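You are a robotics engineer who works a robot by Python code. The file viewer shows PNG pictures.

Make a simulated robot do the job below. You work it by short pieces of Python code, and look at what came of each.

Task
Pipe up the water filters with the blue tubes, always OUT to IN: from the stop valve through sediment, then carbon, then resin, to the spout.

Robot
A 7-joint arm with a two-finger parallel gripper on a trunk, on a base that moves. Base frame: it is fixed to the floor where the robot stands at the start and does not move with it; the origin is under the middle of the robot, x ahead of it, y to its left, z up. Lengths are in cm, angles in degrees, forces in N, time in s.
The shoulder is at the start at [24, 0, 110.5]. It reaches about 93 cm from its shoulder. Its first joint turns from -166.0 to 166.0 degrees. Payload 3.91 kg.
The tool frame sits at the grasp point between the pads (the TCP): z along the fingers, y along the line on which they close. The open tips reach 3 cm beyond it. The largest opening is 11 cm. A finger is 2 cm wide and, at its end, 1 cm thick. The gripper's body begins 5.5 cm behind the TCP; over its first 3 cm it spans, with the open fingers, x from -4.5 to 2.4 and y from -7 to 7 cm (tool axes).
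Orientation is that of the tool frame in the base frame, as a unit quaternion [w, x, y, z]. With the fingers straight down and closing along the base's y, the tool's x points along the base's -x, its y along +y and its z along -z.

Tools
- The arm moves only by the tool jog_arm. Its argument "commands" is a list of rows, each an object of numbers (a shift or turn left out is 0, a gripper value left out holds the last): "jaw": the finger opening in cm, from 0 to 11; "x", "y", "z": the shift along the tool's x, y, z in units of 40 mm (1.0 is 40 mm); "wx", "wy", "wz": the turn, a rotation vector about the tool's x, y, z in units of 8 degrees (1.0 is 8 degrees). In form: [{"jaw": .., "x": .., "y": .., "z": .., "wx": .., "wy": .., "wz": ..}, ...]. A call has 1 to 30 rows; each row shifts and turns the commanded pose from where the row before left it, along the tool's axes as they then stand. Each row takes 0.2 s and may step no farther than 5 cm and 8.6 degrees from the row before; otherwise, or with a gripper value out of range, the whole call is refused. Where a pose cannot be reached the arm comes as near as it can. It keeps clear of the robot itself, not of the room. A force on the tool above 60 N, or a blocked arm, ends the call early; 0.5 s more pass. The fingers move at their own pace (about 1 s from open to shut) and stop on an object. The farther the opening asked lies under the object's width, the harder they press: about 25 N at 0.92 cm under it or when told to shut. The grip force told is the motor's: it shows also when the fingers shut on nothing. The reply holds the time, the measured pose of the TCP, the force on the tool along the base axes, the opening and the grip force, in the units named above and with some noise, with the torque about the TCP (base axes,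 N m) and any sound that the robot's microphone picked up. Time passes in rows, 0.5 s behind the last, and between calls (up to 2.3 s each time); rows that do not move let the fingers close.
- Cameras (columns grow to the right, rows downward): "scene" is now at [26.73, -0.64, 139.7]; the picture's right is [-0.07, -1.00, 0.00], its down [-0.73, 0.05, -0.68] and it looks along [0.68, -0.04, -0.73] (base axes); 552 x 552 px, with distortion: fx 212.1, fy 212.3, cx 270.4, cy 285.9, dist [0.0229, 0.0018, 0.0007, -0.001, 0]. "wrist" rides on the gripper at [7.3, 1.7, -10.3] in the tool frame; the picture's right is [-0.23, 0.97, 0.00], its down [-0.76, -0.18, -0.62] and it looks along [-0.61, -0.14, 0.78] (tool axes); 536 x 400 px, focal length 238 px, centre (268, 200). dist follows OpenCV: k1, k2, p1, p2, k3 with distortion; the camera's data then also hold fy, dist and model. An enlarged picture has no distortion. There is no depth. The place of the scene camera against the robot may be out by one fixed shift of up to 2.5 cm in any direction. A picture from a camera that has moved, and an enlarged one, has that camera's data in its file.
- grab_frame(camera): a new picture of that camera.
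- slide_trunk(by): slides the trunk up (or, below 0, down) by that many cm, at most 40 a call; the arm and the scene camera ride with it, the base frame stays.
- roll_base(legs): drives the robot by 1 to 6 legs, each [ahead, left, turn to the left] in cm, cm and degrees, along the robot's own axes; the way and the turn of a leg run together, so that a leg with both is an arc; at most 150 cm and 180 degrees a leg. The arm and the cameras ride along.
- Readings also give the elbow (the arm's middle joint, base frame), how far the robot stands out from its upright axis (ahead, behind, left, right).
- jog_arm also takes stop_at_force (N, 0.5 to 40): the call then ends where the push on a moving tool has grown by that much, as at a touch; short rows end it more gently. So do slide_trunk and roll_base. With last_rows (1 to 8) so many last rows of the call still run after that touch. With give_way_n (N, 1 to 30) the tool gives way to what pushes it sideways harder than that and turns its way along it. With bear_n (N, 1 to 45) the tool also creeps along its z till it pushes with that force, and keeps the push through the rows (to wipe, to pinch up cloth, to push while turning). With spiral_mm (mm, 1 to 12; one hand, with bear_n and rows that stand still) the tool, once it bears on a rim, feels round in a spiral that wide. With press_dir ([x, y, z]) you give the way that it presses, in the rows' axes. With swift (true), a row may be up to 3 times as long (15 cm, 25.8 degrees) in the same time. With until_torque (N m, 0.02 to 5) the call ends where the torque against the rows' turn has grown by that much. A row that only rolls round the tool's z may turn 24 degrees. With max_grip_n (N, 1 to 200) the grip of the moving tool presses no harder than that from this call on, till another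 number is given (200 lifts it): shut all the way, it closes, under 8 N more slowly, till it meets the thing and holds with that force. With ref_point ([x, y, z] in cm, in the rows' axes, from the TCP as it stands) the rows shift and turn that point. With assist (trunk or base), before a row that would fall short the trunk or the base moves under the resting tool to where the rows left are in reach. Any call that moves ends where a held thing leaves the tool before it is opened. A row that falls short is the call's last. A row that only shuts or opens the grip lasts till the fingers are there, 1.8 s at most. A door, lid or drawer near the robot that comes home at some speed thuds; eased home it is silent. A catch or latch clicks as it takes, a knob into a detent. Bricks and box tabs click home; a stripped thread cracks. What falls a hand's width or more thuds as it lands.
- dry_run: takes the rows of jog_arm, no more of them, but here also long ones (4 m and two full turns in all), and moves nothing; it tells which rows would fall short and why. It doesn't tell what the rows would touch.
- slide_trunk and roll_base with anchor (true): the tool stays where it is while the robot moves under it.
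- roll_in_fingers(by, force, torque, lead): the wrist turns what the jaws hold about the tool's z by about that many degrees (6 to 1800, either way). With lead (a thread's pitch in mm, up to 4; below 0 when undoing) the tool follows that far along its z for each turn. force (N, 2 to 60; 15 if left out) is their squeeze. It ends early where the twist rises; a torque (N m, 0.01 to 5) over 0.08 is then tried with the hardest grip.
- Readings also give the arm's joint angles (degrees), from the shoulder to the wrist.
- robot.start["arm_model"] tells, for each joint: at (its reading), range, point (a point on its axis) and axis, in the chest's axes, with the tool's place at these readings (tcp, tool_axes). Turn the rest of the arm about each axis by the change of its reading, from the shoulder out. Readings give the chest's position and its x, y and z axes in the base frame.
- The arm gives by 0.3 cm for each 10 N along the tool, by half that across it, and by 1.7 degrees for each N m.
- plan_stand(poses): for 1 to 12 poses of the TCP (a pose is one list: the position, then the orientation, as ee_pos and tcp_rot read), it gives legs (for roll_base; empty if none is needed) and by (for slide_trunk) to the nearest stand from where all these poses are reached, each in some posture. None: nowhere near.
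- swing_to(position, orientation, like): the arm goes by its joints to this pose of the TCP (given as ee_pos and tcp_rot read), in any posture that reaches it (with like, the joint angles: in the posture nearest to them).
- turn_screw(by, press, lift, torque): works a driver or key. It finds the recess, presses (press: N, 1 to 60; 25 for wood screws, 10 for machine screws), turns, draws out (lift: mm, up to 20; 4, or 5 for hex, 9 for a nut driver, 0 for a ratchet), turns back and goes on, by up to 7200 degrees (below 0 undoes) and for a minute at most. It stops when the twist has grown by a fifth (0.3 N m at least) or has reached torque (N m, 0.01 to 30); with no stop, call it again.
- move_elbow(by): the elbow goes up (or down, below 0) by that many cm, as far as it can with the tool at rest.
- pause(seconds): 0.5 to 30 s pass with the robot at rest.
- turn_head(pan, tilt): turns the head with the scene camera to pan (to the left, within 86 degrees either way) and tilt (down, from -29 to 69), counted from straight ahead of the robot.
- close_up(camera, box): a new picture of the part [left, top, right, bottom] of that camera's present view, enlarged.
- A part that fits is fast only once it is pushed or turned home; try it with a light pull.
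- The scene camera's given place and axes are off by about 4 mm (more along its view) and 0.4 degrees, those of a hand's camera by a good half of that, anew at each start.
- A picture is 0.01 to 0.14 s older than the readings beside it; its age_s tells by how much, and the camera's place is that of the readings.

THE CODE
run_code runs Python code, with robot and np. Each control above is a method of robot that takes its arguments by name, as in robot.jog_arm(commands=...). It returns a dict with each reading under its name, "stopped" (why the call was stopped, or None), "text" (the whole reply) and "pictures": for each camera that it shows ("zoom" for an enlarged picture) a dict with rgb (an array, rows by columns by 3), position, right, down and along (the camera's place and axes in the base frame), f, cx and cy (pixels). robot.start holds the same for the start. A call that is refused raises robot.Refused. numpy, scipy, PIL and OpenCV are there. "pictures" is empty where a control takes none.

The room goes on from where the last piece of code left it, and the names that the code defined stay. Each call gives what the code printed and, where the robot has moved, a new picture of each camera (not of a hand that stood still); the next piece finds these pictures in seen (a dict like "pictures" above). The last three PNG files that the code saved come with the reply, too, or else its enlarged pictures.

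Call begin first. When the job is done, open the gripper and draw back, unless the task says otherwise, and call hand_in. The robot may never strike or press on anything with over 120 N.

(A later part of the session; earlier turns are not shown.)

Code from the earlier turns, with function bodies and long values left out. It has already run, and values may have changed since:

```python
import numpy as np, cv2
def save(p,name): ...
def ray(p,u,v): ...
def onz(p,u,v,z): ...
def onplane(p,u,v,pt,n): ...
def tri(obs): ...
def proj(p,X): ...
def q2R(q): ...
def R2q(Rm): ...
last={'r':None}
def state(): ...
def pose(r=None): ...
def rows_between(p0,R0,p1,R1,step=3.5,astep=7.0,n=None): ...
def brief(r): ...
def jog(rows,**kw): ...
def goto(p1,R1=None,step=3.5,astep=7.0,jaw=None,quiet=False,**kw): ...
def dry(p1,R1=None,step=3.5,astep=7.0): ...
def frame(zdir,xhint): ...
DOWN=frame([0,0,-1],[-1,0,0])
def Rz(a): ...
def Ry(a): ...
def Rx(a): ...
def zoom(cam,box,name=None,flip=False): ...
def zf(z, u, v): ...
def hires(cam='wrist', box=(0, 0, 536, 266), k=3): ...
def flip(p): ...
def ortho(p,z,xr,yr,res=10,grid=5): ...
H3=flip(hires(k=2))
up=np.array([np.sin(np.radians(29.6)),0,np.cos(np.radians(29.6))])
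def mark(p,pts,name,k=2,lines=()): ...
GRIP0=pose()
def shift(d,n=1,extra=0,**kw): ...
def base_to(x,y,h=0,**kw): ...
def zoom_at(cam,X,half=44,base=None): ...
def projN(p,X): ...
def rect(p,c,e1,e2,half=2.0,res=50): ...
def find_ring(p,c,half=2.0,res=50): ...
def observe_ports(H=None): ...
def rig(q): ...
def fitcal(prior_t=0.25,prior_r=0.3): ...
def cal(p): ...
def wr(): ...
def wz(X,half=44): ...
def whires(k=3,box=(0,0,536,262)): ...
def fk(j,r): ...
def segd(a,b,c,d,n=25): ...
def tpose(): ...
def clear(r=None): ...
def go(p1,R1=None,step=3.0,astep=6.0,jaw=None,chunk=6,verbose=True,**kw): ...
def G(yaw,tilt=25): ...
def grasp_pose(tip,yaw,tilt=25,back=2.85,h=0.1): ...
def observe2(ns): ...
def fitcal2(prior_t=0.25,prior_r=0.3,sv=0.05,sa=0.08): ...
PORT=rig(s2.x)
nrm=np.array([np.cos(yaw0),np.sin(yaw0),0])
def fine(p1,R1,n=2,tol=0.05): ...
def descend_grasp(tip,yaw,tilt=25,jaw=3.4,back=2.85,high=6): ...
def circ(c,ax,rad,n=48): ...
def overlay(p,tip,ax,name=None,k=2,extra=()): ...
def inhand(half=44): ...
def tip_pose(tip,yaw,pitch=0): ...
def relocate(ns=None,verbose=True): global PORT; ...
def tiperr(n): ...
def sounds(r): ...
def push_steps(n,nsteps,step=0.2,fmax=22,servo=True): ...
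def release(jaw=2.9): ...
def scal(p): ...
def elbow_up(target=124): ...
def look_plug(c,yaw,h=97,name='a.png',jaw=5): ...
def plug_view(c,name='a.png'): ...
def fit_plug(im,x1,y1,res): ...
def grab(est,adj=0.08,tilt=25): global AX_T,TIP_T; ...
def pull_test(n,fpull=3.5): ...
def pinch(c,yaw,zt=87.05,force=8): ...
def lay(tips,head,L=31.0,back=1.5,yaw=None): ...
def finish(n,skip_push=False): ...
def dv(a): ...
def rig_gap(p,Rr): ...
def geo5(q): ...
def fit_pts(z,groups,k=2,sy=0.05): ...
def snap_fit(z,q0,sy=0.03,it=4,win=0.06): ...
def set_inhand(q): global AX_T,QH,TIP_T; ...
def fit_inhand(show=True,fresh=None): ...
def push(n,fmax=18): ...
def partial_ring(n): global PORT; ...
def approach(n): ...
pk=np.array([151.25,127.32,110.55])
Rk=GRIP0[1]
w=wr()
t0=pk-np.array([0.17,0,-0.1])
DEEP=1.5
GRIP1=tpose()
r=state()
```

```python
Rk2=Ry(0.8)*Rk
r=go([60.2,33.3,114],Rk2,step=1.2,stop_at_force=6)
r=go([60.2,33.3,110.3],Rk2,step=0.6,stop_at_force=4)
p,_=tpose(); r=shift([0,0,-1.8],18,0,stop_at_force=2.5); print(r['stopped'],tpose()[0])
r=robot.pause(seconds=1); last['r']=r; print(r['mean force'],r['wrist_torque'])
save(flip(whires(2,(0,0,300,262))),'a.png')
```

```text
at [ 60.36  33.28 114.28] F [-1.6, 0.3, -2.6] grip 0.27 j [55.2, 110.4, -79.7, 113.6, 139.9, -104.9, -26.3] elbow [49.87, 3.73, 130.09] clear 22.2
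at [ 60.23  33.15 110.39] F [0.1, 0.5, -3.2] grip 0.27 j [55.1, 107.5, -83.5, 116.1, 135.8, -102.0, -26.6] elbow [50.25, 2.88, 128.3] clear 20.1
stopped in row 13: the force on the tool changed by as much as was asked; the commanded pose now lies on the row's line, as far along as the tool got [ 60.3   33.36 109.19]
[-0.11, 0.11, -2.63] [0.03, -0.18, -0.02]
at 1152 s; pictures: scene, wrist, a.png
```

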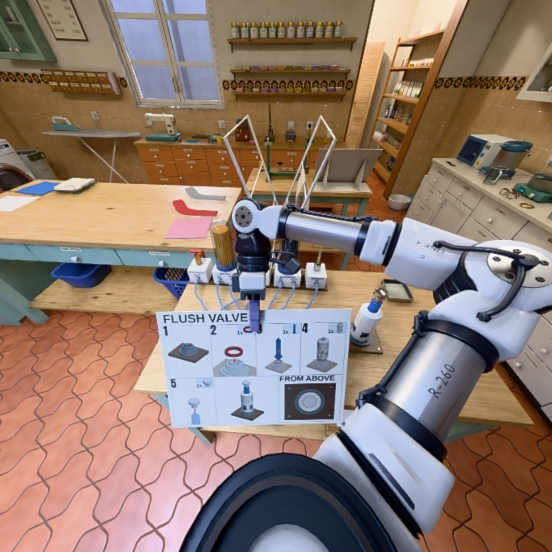

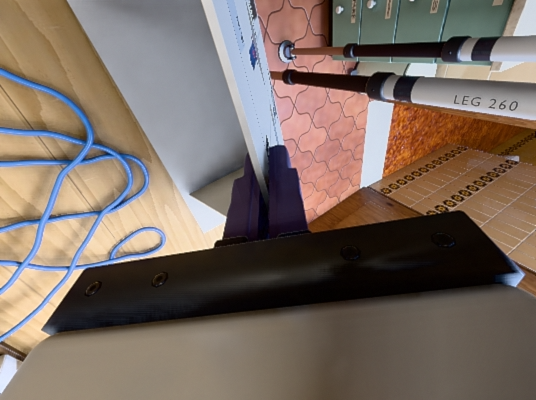

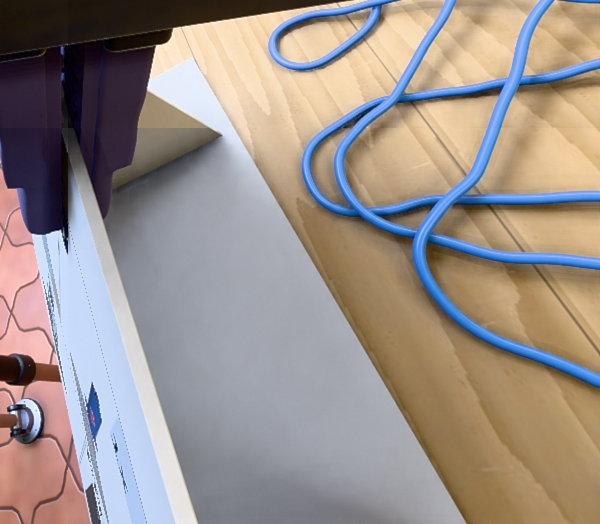

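```python
def slide(dx,dz=0,dy=0):
    n=int(np.ceil(dx/0.3)); r=shift([dx,dy,dz],n,0,stop_at_force=6); st=r['stopped']
    r=robot.pause(seconds=1); last['r']=r; print(st,tpose()[0],r['mean force'],r['wrist_torque'],r['grip_width'],sounds(r))
slide(4); slide(4)
save(flip(whires(2,(0,0,300,262))),'a.png')
```

```text
stopped in row 8: the force on the tool changed by as much as was asked; the commanded pose now lies on the row's line, as far along as the tool got [ 61.87  33.36 109.14] [0.17, 0.05, -1.85] [0.07, -0.18, -0.04] 0.27 []
stopped in row 7: the force on the tool changed by as much as was asked; the commanded pose now lies on the row's line, as far along as the tool got [ 63.2   33.27 109.3 ] [-1.8, -0.02, 1.21] [-0.03, 0.15, 0.01] 0.27 []
at 1158 s; pictures: scene, wrist, a.png
```

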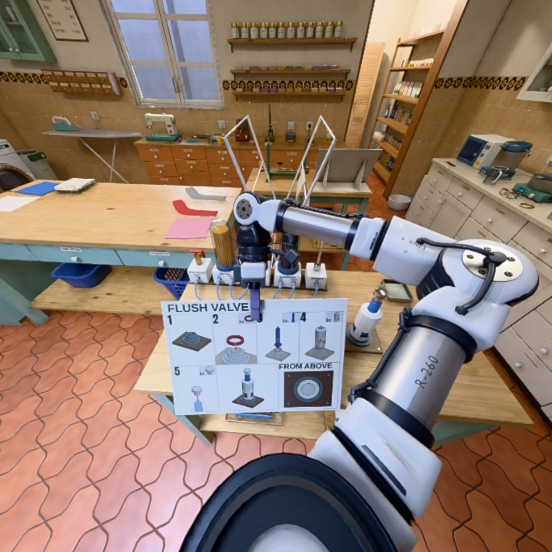

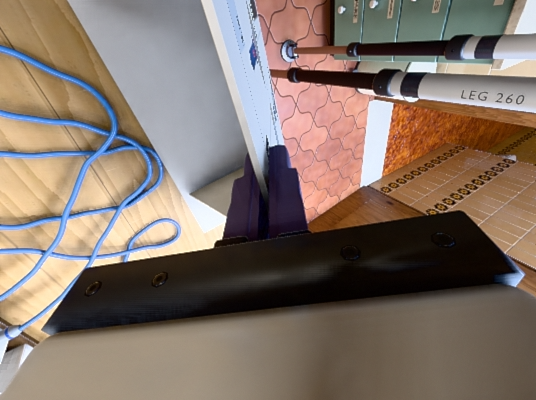

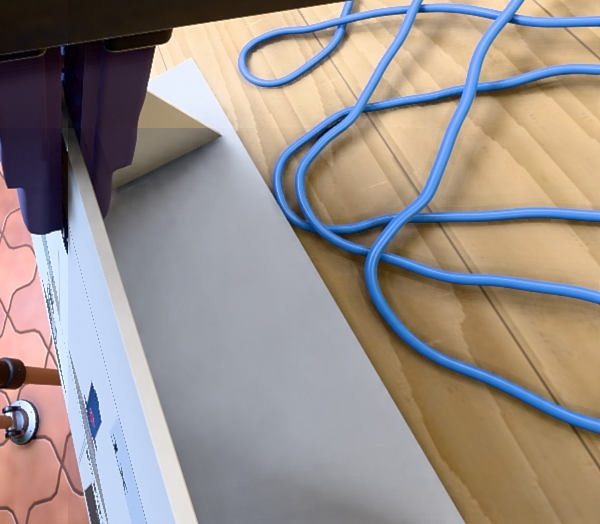

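```python
r=shift([0,0,0.22],1,3); print(r['mean force'])
slide(4); slide(4)
save(flip(whires(2,(0,0,300,262))),'a.png')
```

```text
[-0.81, 0.4, -2.65]
None [ 67.42  33.27 109.61] [-1.76, -1.44, 0.06] [0.1, 0.16, 0.02] 0.27 []
None [ 71.49  33.37 109.74] [-1.45, -1.16, 0.78] [0.04, 0.04, 0.12] 0.27 []
at 1168 s; pictures: scene, wrist, a.png
```

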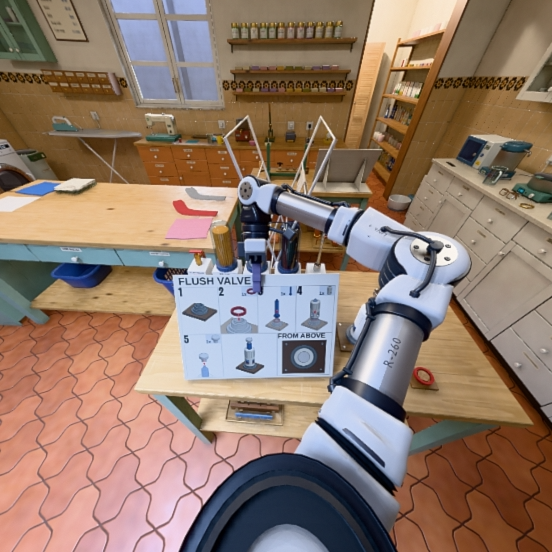

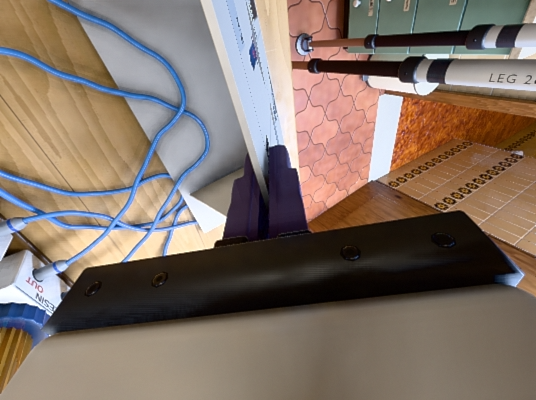

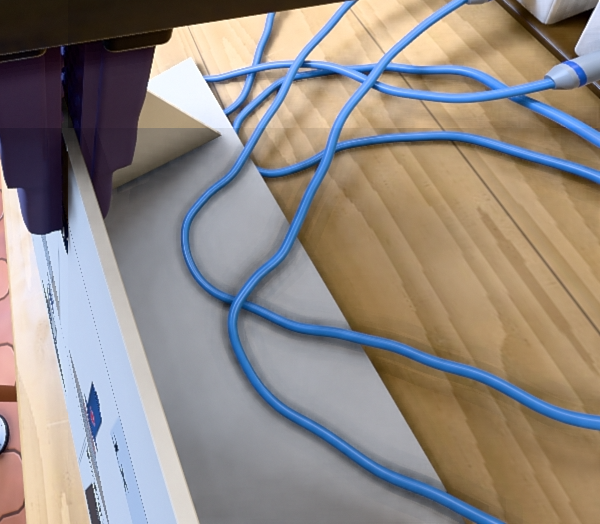

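```python
r=shift([0,0,0.35],1,3); print(r['mean force'])
r=shift([-4,0,0],12,3); print(r['mean force'],tpose()[0])
a=flip(whires(2,(0,0,300,262)))
save(a,'a.png')
```

```text
[-0.19, 0.03, -2.59]
[-0.18, -0.1, -3.38] [ 67.6   33.24 110.01]
at 1172 s; pictures: scene, wrist, a.png
```

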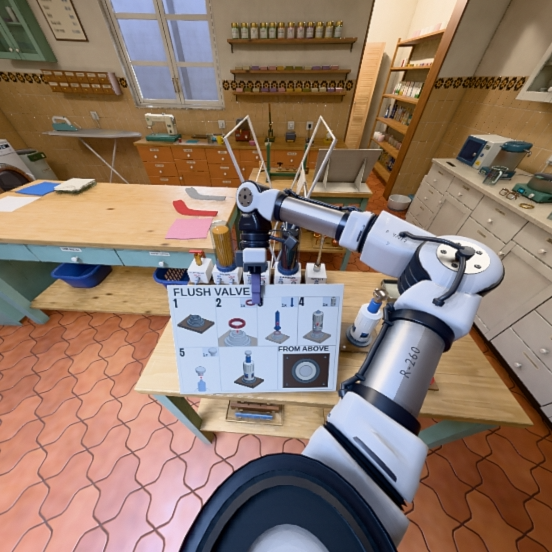

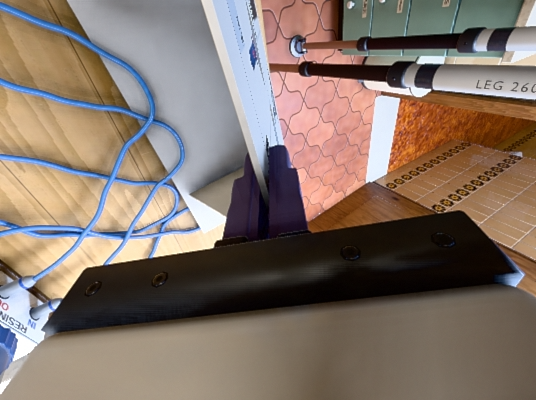

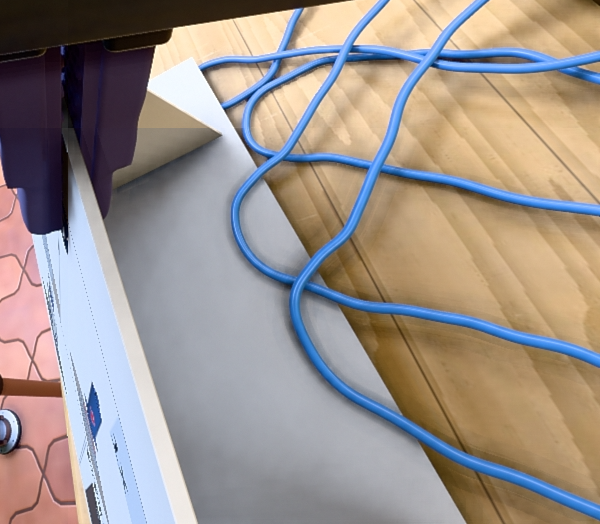

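```python
r=shift([-2.8,0,0],9,3); print(r['mean force'],tpose()[0])
a=flip(whires(3,(60,100,270,262)))
save(a,'a.png')
```

```text
[-0.2, -0.32, -2.98] [ 64.65  33.27 109.92]
at 1175 s; pictures: scene, wrist, a.png
```

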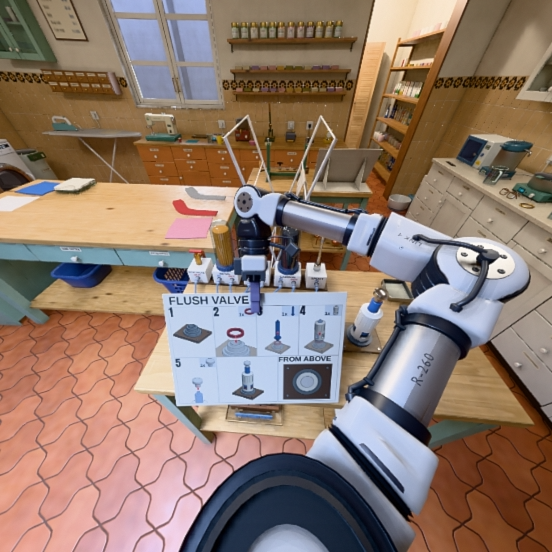

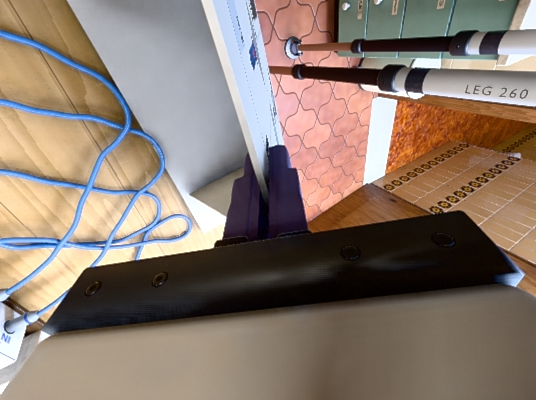

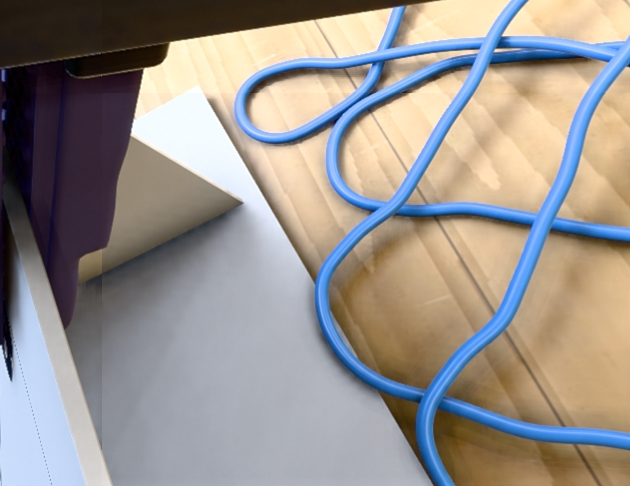

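```python
def meanT(n=4):
    Fs=[];Ts=[]
    for i in range(n):
        r=robot.pause(seconds=0.5); last['r']=r; Fs.append(r['mean force']); Ts.append(r['wrist_torque'])
    return np.mean(Fs,0),np.mean(Ts,0)
F0,T0=meanT(); print(F0,T0)
r=jog(rows_between(*tpose(),tpose()[0],Ry(1.5)*Rk,1,0.5)+[dict()])
for i in range(14):
    r=shift([0,0,-0.1],1,3)
    if r['mean force'][2]>-1.2: break
F,T=meanT(); print(tpose()[0],F-F0,T-T0)
p,Rr=tpose(); dd=Rr.inv().apply([0.3,0,0])/4
r=jog([dict(x=float(dd[0]),y=float(dd[1]),z=float(dd[2])) for i in range(14)],bear_n=1.5,press_dir=[float(v) for v in Rr.inv().apply([0,0,-1])]); brief(r)
F,T=meanT(); print(tpose()[0],F-F0,T-T0)
save(flip(whires(3,(60,100,270,262))),'a.png')
```

```text
[ 0.26  0.01 -2.78] [-0.01 -0.16  0.02]
[ 64.77  33.42 109.16] [-0.67 -0.49  3.01] [ 0.09 -0.04 -0.04]
pos [ 68.93  33.48 109.33] F [-1.3, 0.7, -2.4] T [0.03, 0.14, 0.22] grip 0.27 25.1 stop None
  joints [44.9, 104.3, -88.1, 97.2, 130.8, -108.9, -34.0] elbow [54.99, 7.19, 125.89]
  >> joints allow a turn about the tool's z of: [220.0, -140.0]
  >> stops so far: 1
[ 68.96  33.47 109.32] [-1.56  0.14 -0.15] [0.04 0.33 0.2 ]
at 1192 s; pictures: scene, wrist, a.png
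```

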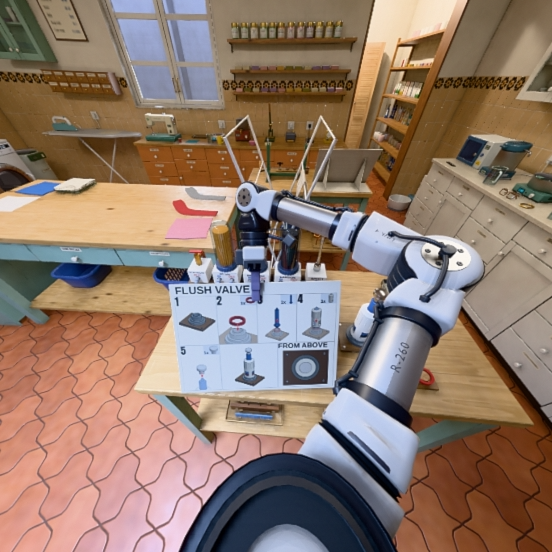

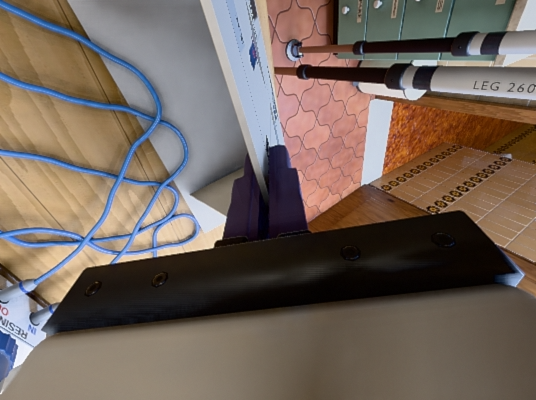

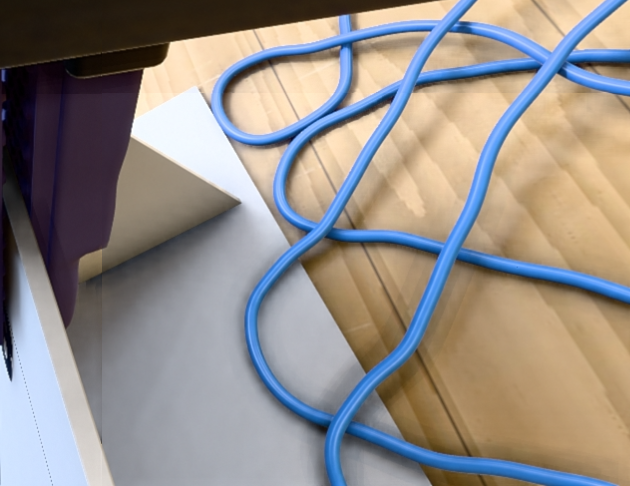

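```python
def creep(n,step=1.0,target=1.0):
    for i in range(n):
        r=shift([step,0,0],4,3); F=np.array(r['mean force'])-F0
        dz=float(np.clip((F[2]-target)*0.025,-0.05,0.12))
        print(np.array(r['ee_pos']),'dF',F,'dT',np.array(r['wrist_torque'])-T0,'g',r['grip_width'],sounds(r))
        if abs(dz)>0.015: r=shift([0,0,dz],1,0)
        if -F[0]>5 or r['stopped']: print('too much'); break
r=shift([0,0,-0.08],1,2)
creep(5)
save(flip(whires(3,(40,80,270,262))),'a.png')
```

```text
[ 69.93  33.41 109.32] dF [-1.77 -0.43  2.91] dT [0.09 0.26 0.06] g 0.27 []
[ 70.8   33.39 109.36] dF [-2.06 -0.22  2.96] dT [0.06 0.27 0.04] g 0.27 []
[ 71.86  33.34 109.26] dF [-1.14  0.16 -0.48] dT [0.03 0.12 0.02] g 0.27 []
[ 72.93  33.44 109.39] dF [-0.27  0.04  0.12] dT [0.09 0.08 0.03] g 0.27 []
[ 73.82  33.46 109.47] dF [-0.44 -0.07 -0.3 ] dT [0.01 0.05 0.02] g 0.27 []
at 1203 s; pictures: scene, wrist, a.png
```

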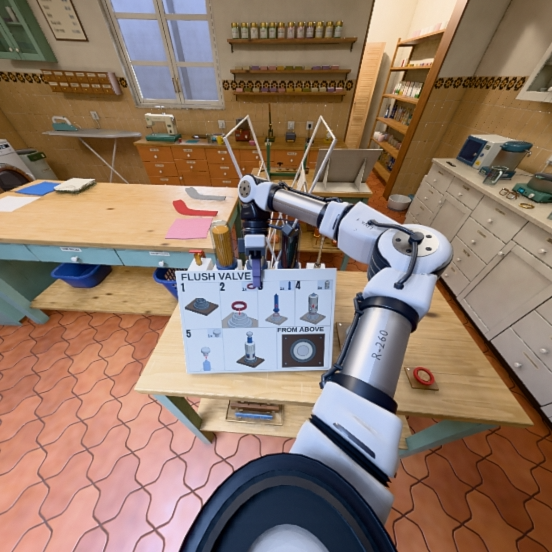

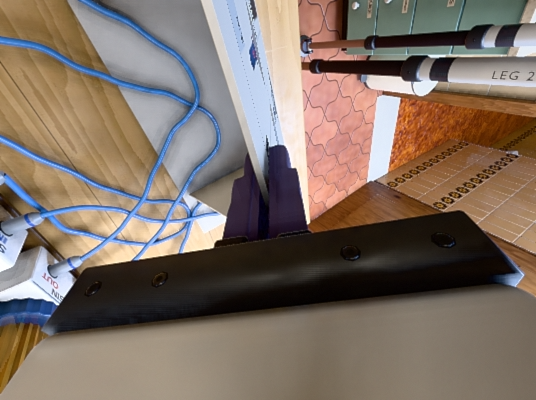

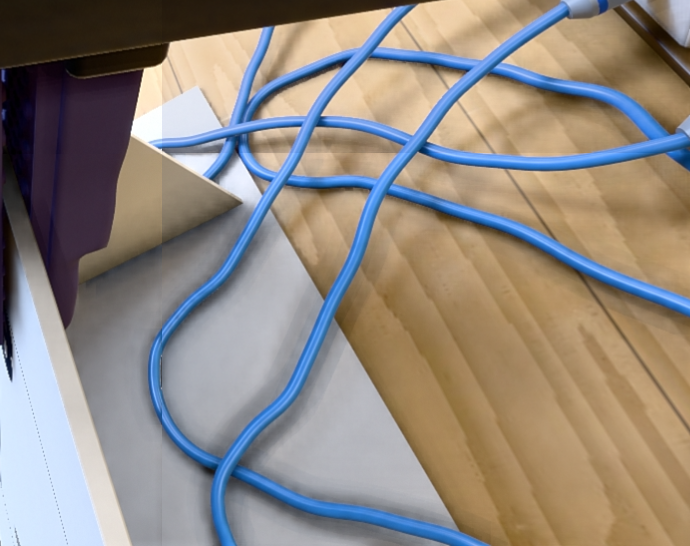

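```python
creep(5)
save(flip(whires(3,(20,60,270,262))),'a.png')
```

```text
[ 74.76  33.6  109.3 ] dF [-0.53  0.33 -0.01] dT [ 0.04  0.08 -0.  ] g 0.27 []
[ 75.88  33.35 109.23] dF [-0.93  0.07  0.27] dT [0.05 0.09 0.04] g 0.27 []
[ 77.    33.43 109.36] dF [-1.42  0.04  3.18] dT [0.07 0.18 0.05] g 0.27 []
[ 77.77  33.48 109.26] dF [-1.1   0.01 -0.18] dT [0.03 0.1  0.01] g 0.27 []
[ 78.8   33.56 109.27] dF [-1.16  0.12 -0.13] dT [ 0.02  0.15 -0.  ] g 0.27 []
at 1212 s; pictures: scene, wrist, a.png
```

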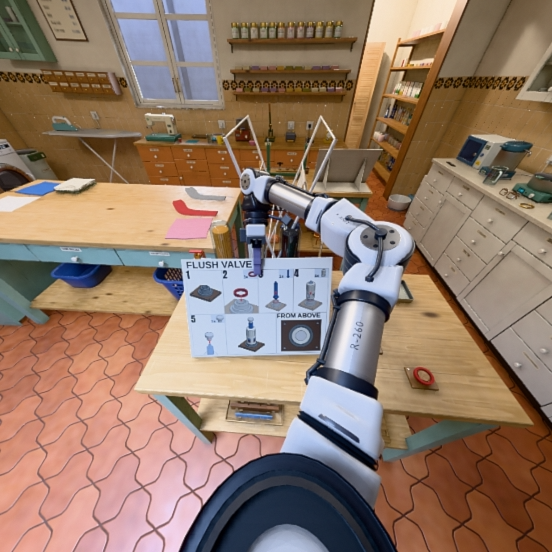

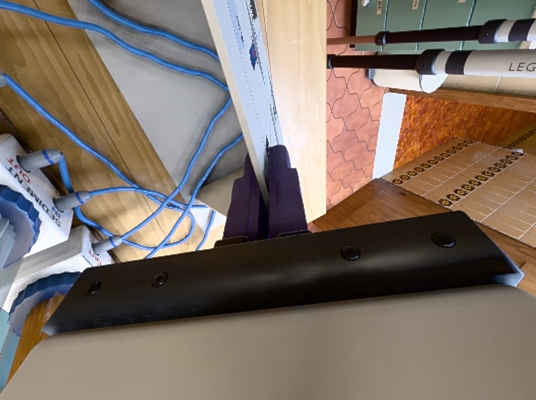

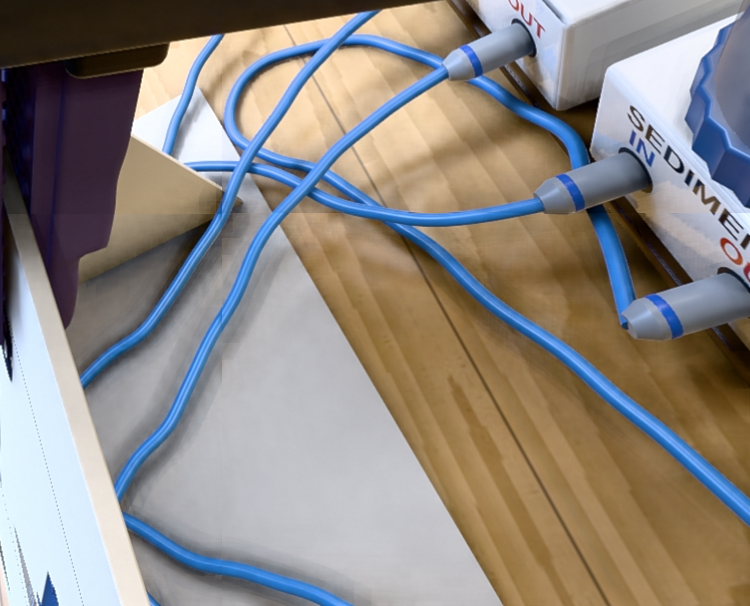

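```python
creep(4)
F,T=meanT(); print(tpose()[0],F-F0,T-T0)
save(flip(whires(3,(0,20,270,262))),'a.png')
```

```text
[ 79.74  33.53 109.32] dF [-0.92  0.16 -0.45] dT [ 0.06  0.19 -0.02] g 0.27 []
[ 80.75  33.51 109.28] dF [-2.37 -0.38  3.04] dT [ 0.06  0.44 -0.04] g 0.27 []
[ 81.73  33.51 109.37] dF [-1.77  0.47 -0.03] dT [0.06 0.35 0.05] g 0.27 []
[ 82.65  33.53 109.46] dF [-1.77  0.55 -0.66] dT [0.11 0.37 0.07] g 0.27 []
[ 82.72  33.51 109.25] [-2.08  0.71 -0.34] [0.1  0.39 0.04]
at 1221 s; pictures: scene, wrist, a.png
```

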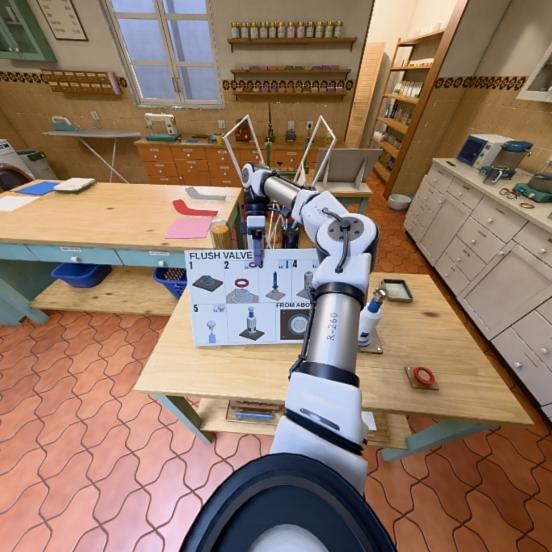

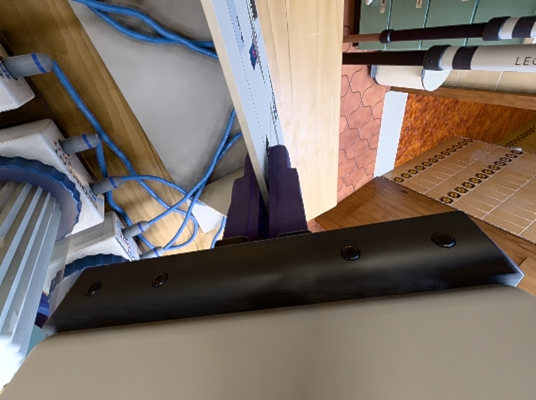

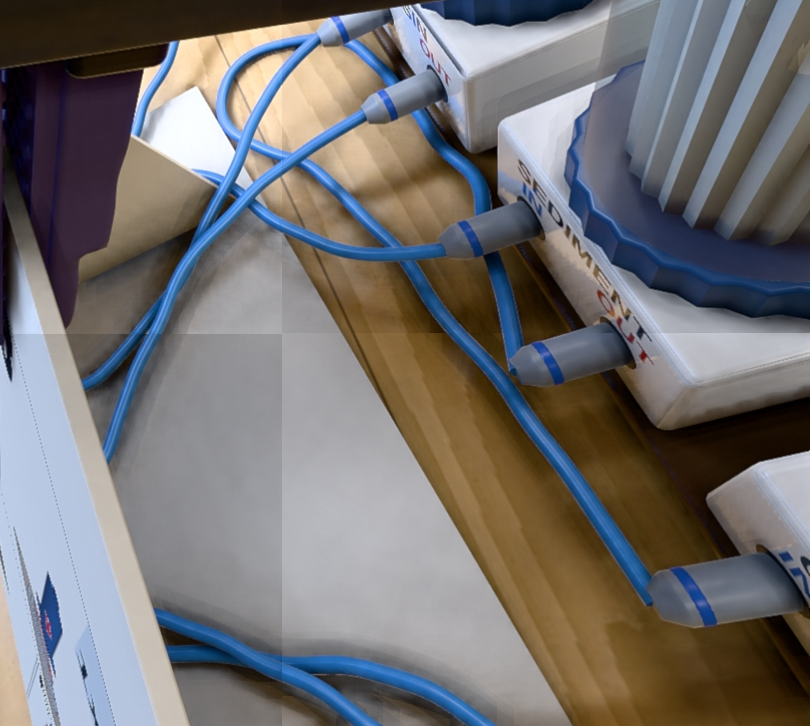

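```python
r=shift([0,0,0.1],1,2)
for i in range(3):
    r=shift([-0.4,0,0],2,2); F,T=meanT(3); print(tpose()[0],F-F0,T-T0)
```

```text
[ 82.31  33.52 109.38] [-1.25  0.31 -0.52] [ 0.1   0.21 -0.02]
[ 81.96  33.47 109.37] [-1.21  0.23 -0.42] [ 0.04  0.17 -0.03]
[ 81.56  33.48 109.47] [-0.88  0.07 -0.31] [-0.02  0.12 -0.06]
at 1229 s; pictures: scene, wrist
```

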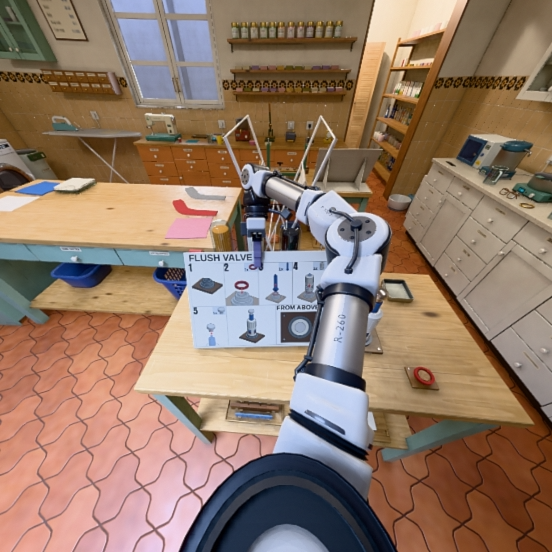

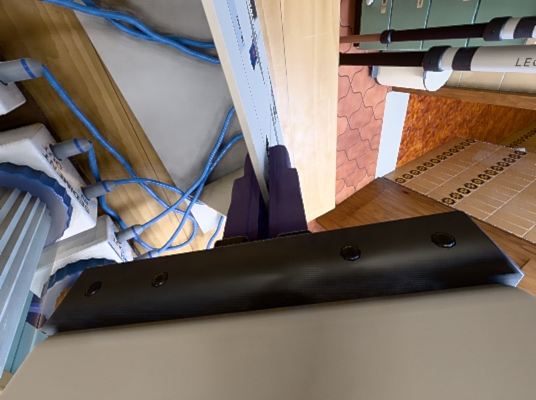

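```python
r=shift([-6,0,0],15,2); r=shift([-5.5,0,0],14,3); print(tpose()[0],np.array(r['mean force'])-F0)
save(flip(whires(3,(0,40,270,262))),'a.png')
```

```text
[ 70.1   33.35 109.45] [-0.69 -0.03  0.01]
at 1236 s; pictures: scene, wrist, a.png
```

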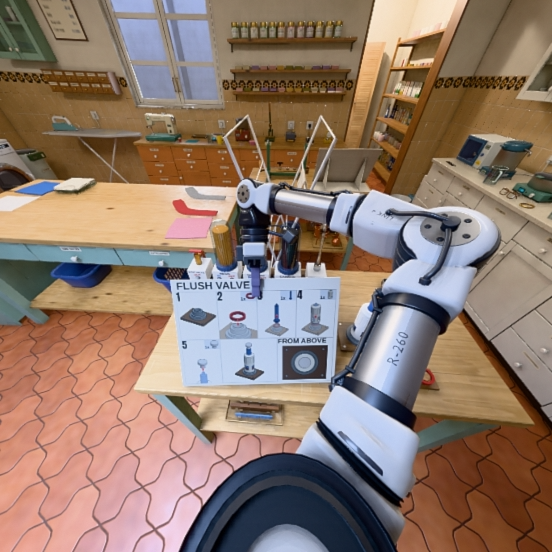

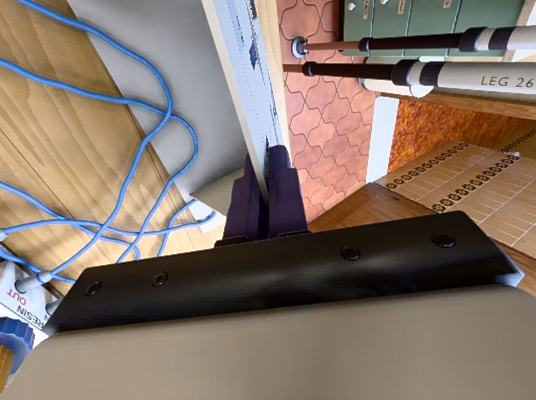

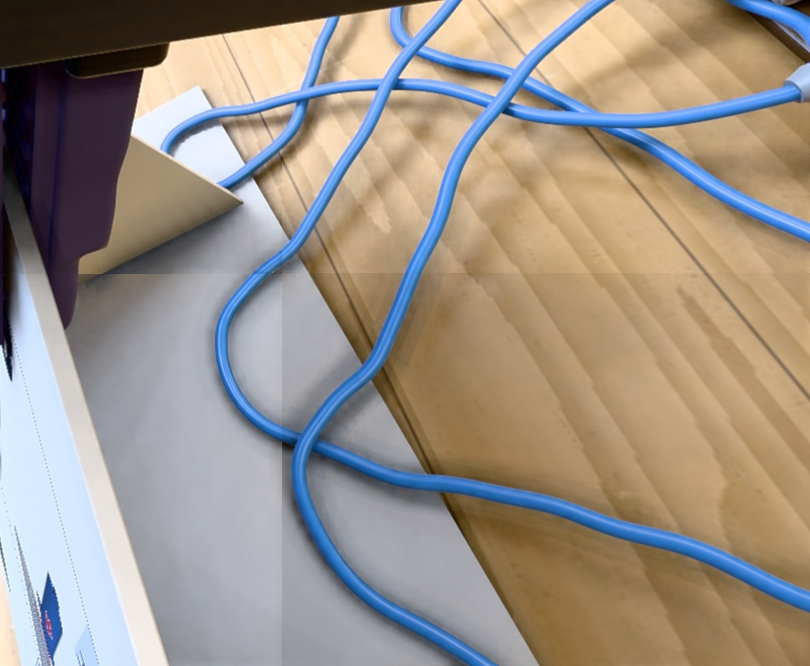

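```python
F0=np.array([-0.1,0.0,-2.72])
r=shift([0,0,-0.12],1,2)
r=shift([7,0,0],20,3); print(tpose()[0],np.array(r['mean force'])-F0)
creep(7,target=0.5)
F,T=meanT(); print(tpose()[0],F-F0,T-T0)
save(flip(whires(3,(0,20,270,262))),'a.png')
```

```text
[ 77.19  33.6  109.25] [-0.35 -0.27 -0.22]
[ 78.07  33.58 109.32] dF [-0.6   0.14 -0.23] dT [-0.01  0.09 -0.03] g 0.27 []
[ 79.14  33.59 109.3 ] dF [-1.14 -0.16  2.71] dT [ 0.1   0.24 -0.01] g 0.27 []
[ 80.08  33.42 109.3 ] dF [-0.9  -0.26 -0.38] dT [0.05 0.21 0.02] g 0.27 []
[ 81.01  33.47 109.4 ] dF [-1.2   0.15 -0.65] dT [0.08 0.26 0.03] g 0.27 []
[ 81.89  33.51 109.34] dF [-1.55  0.34 -0.71] dT [0.06 0.35 0.04] g 0.27 []
[ 82.91  33.59 109.31] dF [-2.18  0.9  -0.16] dT [0.07 0.46 0.04] g 0.27 []
[ 83.86  33.45 109.29] dF [-2.21  0.46  0.09] dT [0.03 0.57 0.01] g 0.27 []
[ 83.88  33.62 109.34] [-2.58  0.94 -0.16] [0.07 0.55 0.03]
at 1257 s; pictures: scene, wrist, a.png
```

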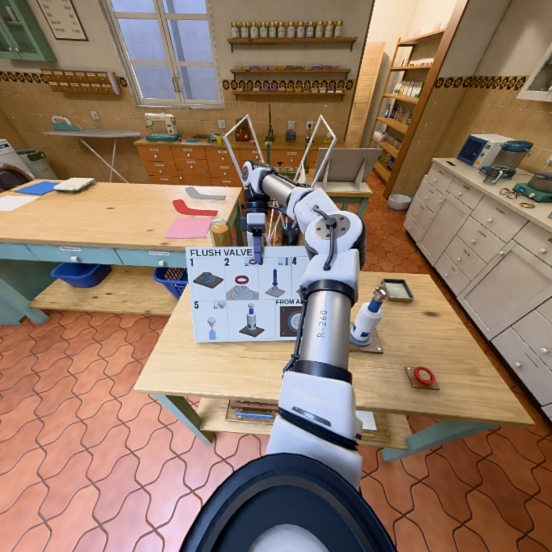

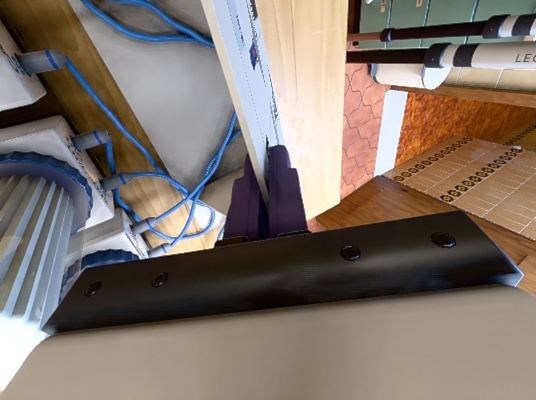

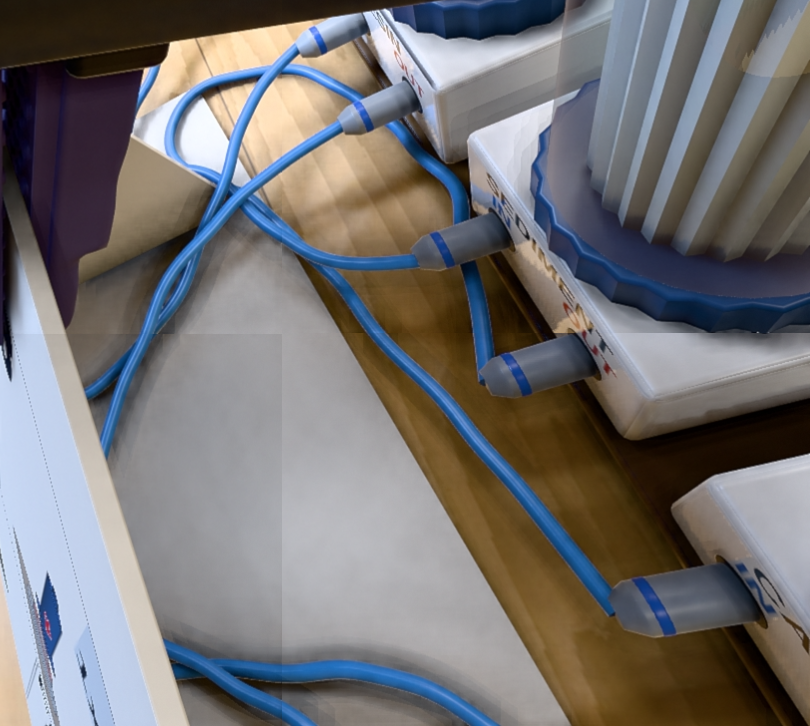

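```python
p,Rr=tpose()
r=jog(rows_between(p,Rr,np.array([83.5,33.5,p[2]-0.02]),Rk,n=6)+[dict(),dict()]); F,T=meanT(3); print(tpose()[0],F-F0,T-T0)
r=shift([-0.3,0,0],2,2); F,T=meanT(3); print(tpose()[0],F-F0,T-T0)
for i in range(8):
    r=shift([0,0,-0.08],1,3); print(np.array(r['mean force'])-F0)
    if r['mean force'][2]-F0[2]>2.6: break
r=jog([dict(jaw=0.9),dict(),dict()]); print(r['grip_width'],r['mean force'])
r=jog([dict(jaw=2.0),dict(),dict()]); print(r['grip_width'],r['mean force'])
r=jog([dict(jaw=5.0),dict(),dict()]); print(r['grip_width'],r['mean force'],sounds(r))
r=robot.pause(seconds=3); last['r']=r; print(tpose()[0])
```

```text
[ 83.51  33.42 109.26] [-2.24  1.39 -0.94] [0.2  0.57 0.05]
[ 83.22  33.26 109.29] [-1.42  1.26  0.17] [ 0.19  0.48 -0.04]
[-0.95  0.44  1.77]
[0.02 0.05 4.59]
0.95 [-0.28, 0.1, -0.55]
1.95 [0.19, -0.16, 0.08]
4.98 [0.05, 0.01, -0.03] []
[ 83.32  33.49 109.12]
at 1271 s; pictures: scene, wrist
```

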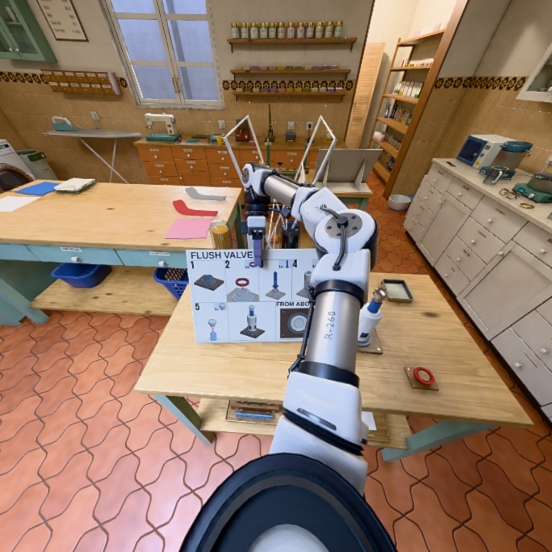

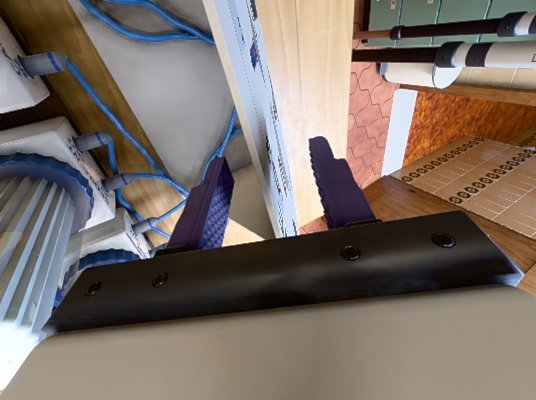

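```python
r=robot.roll_base(legs=[[7,0,0]],anchor=True); last['r']=r; print(r['robot x, y, heading'],r['ee_pos'],r['stopped'])
p,Rr=tpose(); dry(p+up*7,Rk)
r=go(p+up*7,Rk,step=1.0,stop_at_force=4)
r=go([82,33.3,125],Rz(90)*DOWN,step=2,astep=5)
r=go([66,36,126],G(0,0),jaw=11)
HA=flip(whires(2)); save(HA,'a.png')
```

```text
[10.88, 29.14, -0.2] [83.17, 33.45, 109.21] None
every row is in reach
at [ 86.59  33.65 115.27] F [-0.3, -1.0, -0.1] grip 4.98 j [30.0, 113.4, -98.9, 66.7, 133.4, -115.0, -51.0] elbow [65.37, 15.52, 130.95] clear 19.9
at [ 81.84  33.03 124.86] F [-0.5, -0.8, 0.2] grip 4.98 j [48.7, 118.1, -72.3, 92.4, 119.8, -104.2, -38.5] elbow [57.73, 8.13, 134.74] clear 22.7
at [ 66.11  36.19 126.09] F [-0.4, 0.2, 0.3] grip 10.97 j [57.8, 116.8, -54.1, 117.1, 131.2, -105.3, 73.7] elbow [53.79, 4.25, 135.06] clear 24.0
at 1284 s; pictures: scene, wrist, a.png
```

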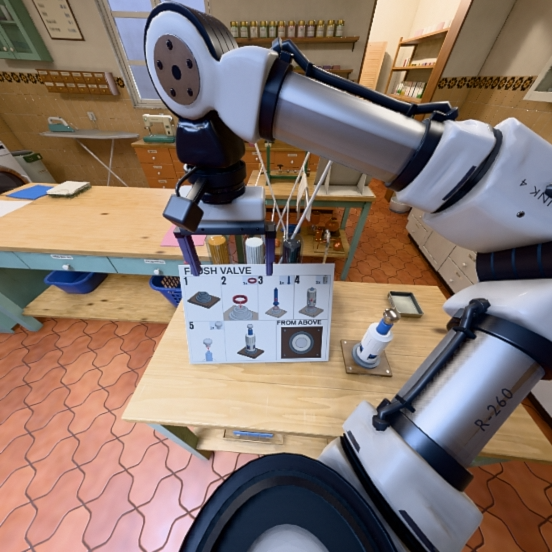

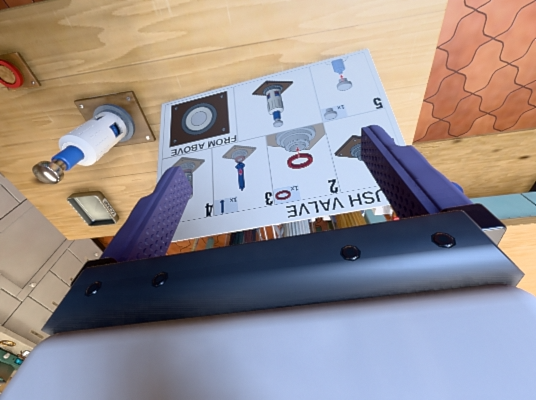

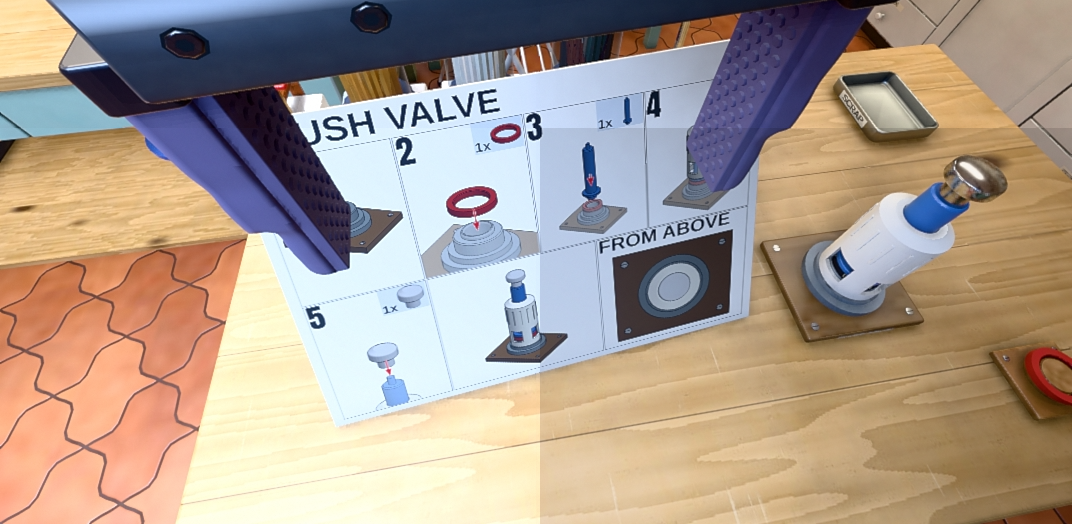

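```python
H3c=flip(cal(flip(H3)))
print('was',onz(H3c,535,359,84.4),onz(H3c,865,271,84.4)); print('now',onz(HA,337,426,84.4),onz(HA,748,317,84.4))
z0=wz([69,54,84.4],44); r=robot.pause(seconds=30); last['r']=r; z1=wz([69,54,84.4],44)
g0,g1=[cv2.cvtColor(np.asarray(z['rgb']).astype(np.uint8),cv2.COLOR_RGB2GRAY).astype(np.float32) for z in (z0,z1)]
save(np.hstack([flip(z0)['rgb'],flip(z1)['rgb']]),'c.png')
r=go([70,66,124],G(-40,10)); r=go([86,72,112],G(-82,22))
save(flip(whires(2,(100,0,460,262))),'a.png')
```

```text
was [71.55 53.6  84.4 ] [72.01 11.86 84.4 ]
now [68.71 54.14 84.4 ] [69.01 12.02 84.4 ]
at [ 70.01  66.01 123.97] F [0.6, 1.1, -0.8] grip 10.97 j [-1.5, 118.7, -78.5, 85.7, 111.1, -109.0, 130.9] elbow [66.11, 33.36, 135.09] clear 31.7
at [ 86.07  71.95 112.21] F [-0.1, 0.8, -0.3] grip 10.97 j [-40.8, 102.5, -102.8, 9.1, 87.0, -114.0, 126.2] elbow [59.89, 54.73, 123.79] clear 36.8
at 1321 s; pictures: scene, wrist, c.png, a.png
```

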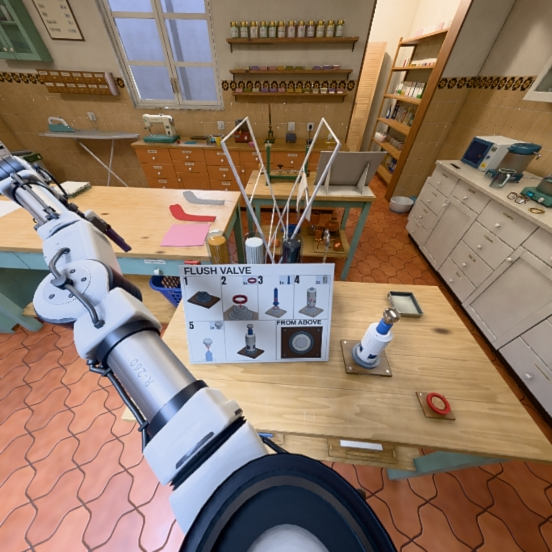

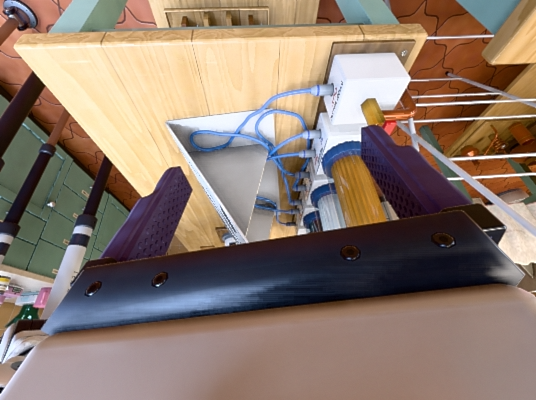

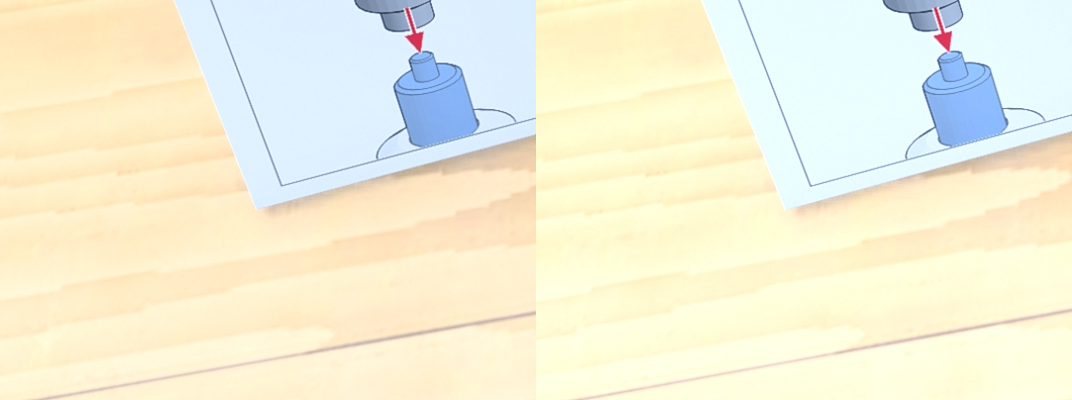

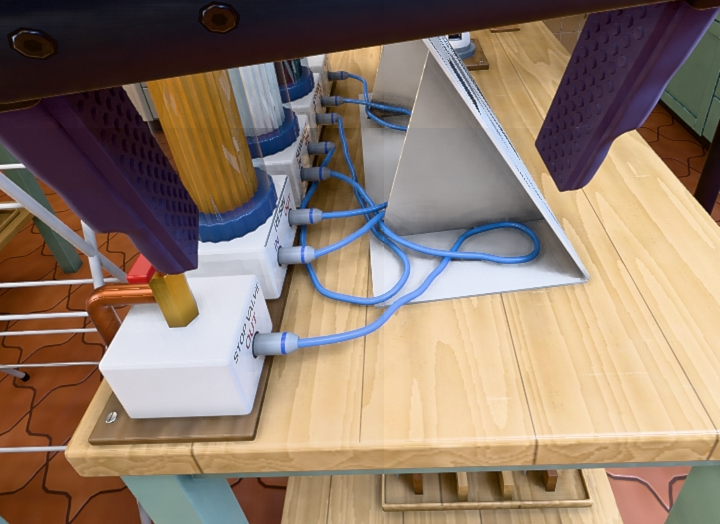

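```python
za=wz(PORT['R_OUT']-nrm*2+[0,-4,0],44); save(cv2.resize(flip(za)['rgb'],None,fx=1.6,fy=1.6,interpolation=cv2.INTER_CUBIC),'a.png')
oa,ob=[ortho(z,84.4,(66,72),(51,57),60,0) for z in (z0,z1)]
ga,gb=[cv2.GaussianBlur(o[...,2].astype(np.float32)-o[...,0].astype(np.float32),(0,0),1.5) for o in (oa,ob)]
print('shift over 30 s, cm',np.array(cv2.phaseCorrelate(ga,gb,cv2.createHanningWindow(ga.shape[::-1],cv2.CV_32F))[0])/60)
r=go([70,64,125],G(-40,10)); r=go([66,30,127],G(0,0))
base_to(8,6); r=state()
r=go([76,-10,122],G(50,5)); r=go([88,-7,112],G(78,22))
zb=wz(PORT['C_IN']-nrm*2,60); save(cv2.resize(flip(zb)['rgb'],None,fx=1.6,fy=1.6,interpolation=cv2.INTER_CUBIC),'b.png')
```

```text
shift over 30 s, cm [-0.08 -0.01]
at [ 70.07  64.16 124.99] F [0.1, -0.1, 1.1] grip 10.97 j [1.4, 119.9, -76.8, 87.5, 112.1, -109.6, 130.9] elbow [65.84, 31.64, 135.46] clear 31.2
at [ 66.16  29.88 127.14] F [-0.7, -0.6, 0.1] grip 10.97 j [64.2, 111.3, -49.8, 116.3, 130.0, -112.4, 67.9] elbow [51.62, 0.88, 131.87] clear 22.7
base [8.11, 6.16, -0.0] None
at [ 76.04  -9.86 122.09] F [-0.3, -1.2, -1.0] grip 10.97 j [73.3, 106.7, -65.4, 97.4, 112.6, -106.3, -18.1] elbow [44.97, -26.0, 128.45] clear 17.6
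at [ 88.19  -6.99 112.18] F [0.2, 0.6, -0.6] grip 10.97 j [58.4, 91.5, -70.0, 79.3, 106.2, -97.4, -53.1] elbow [53.76, -23.12, 119.22] clear 12.0
at 1336 s; pictures: scene, wrist, a.png, b.png
```

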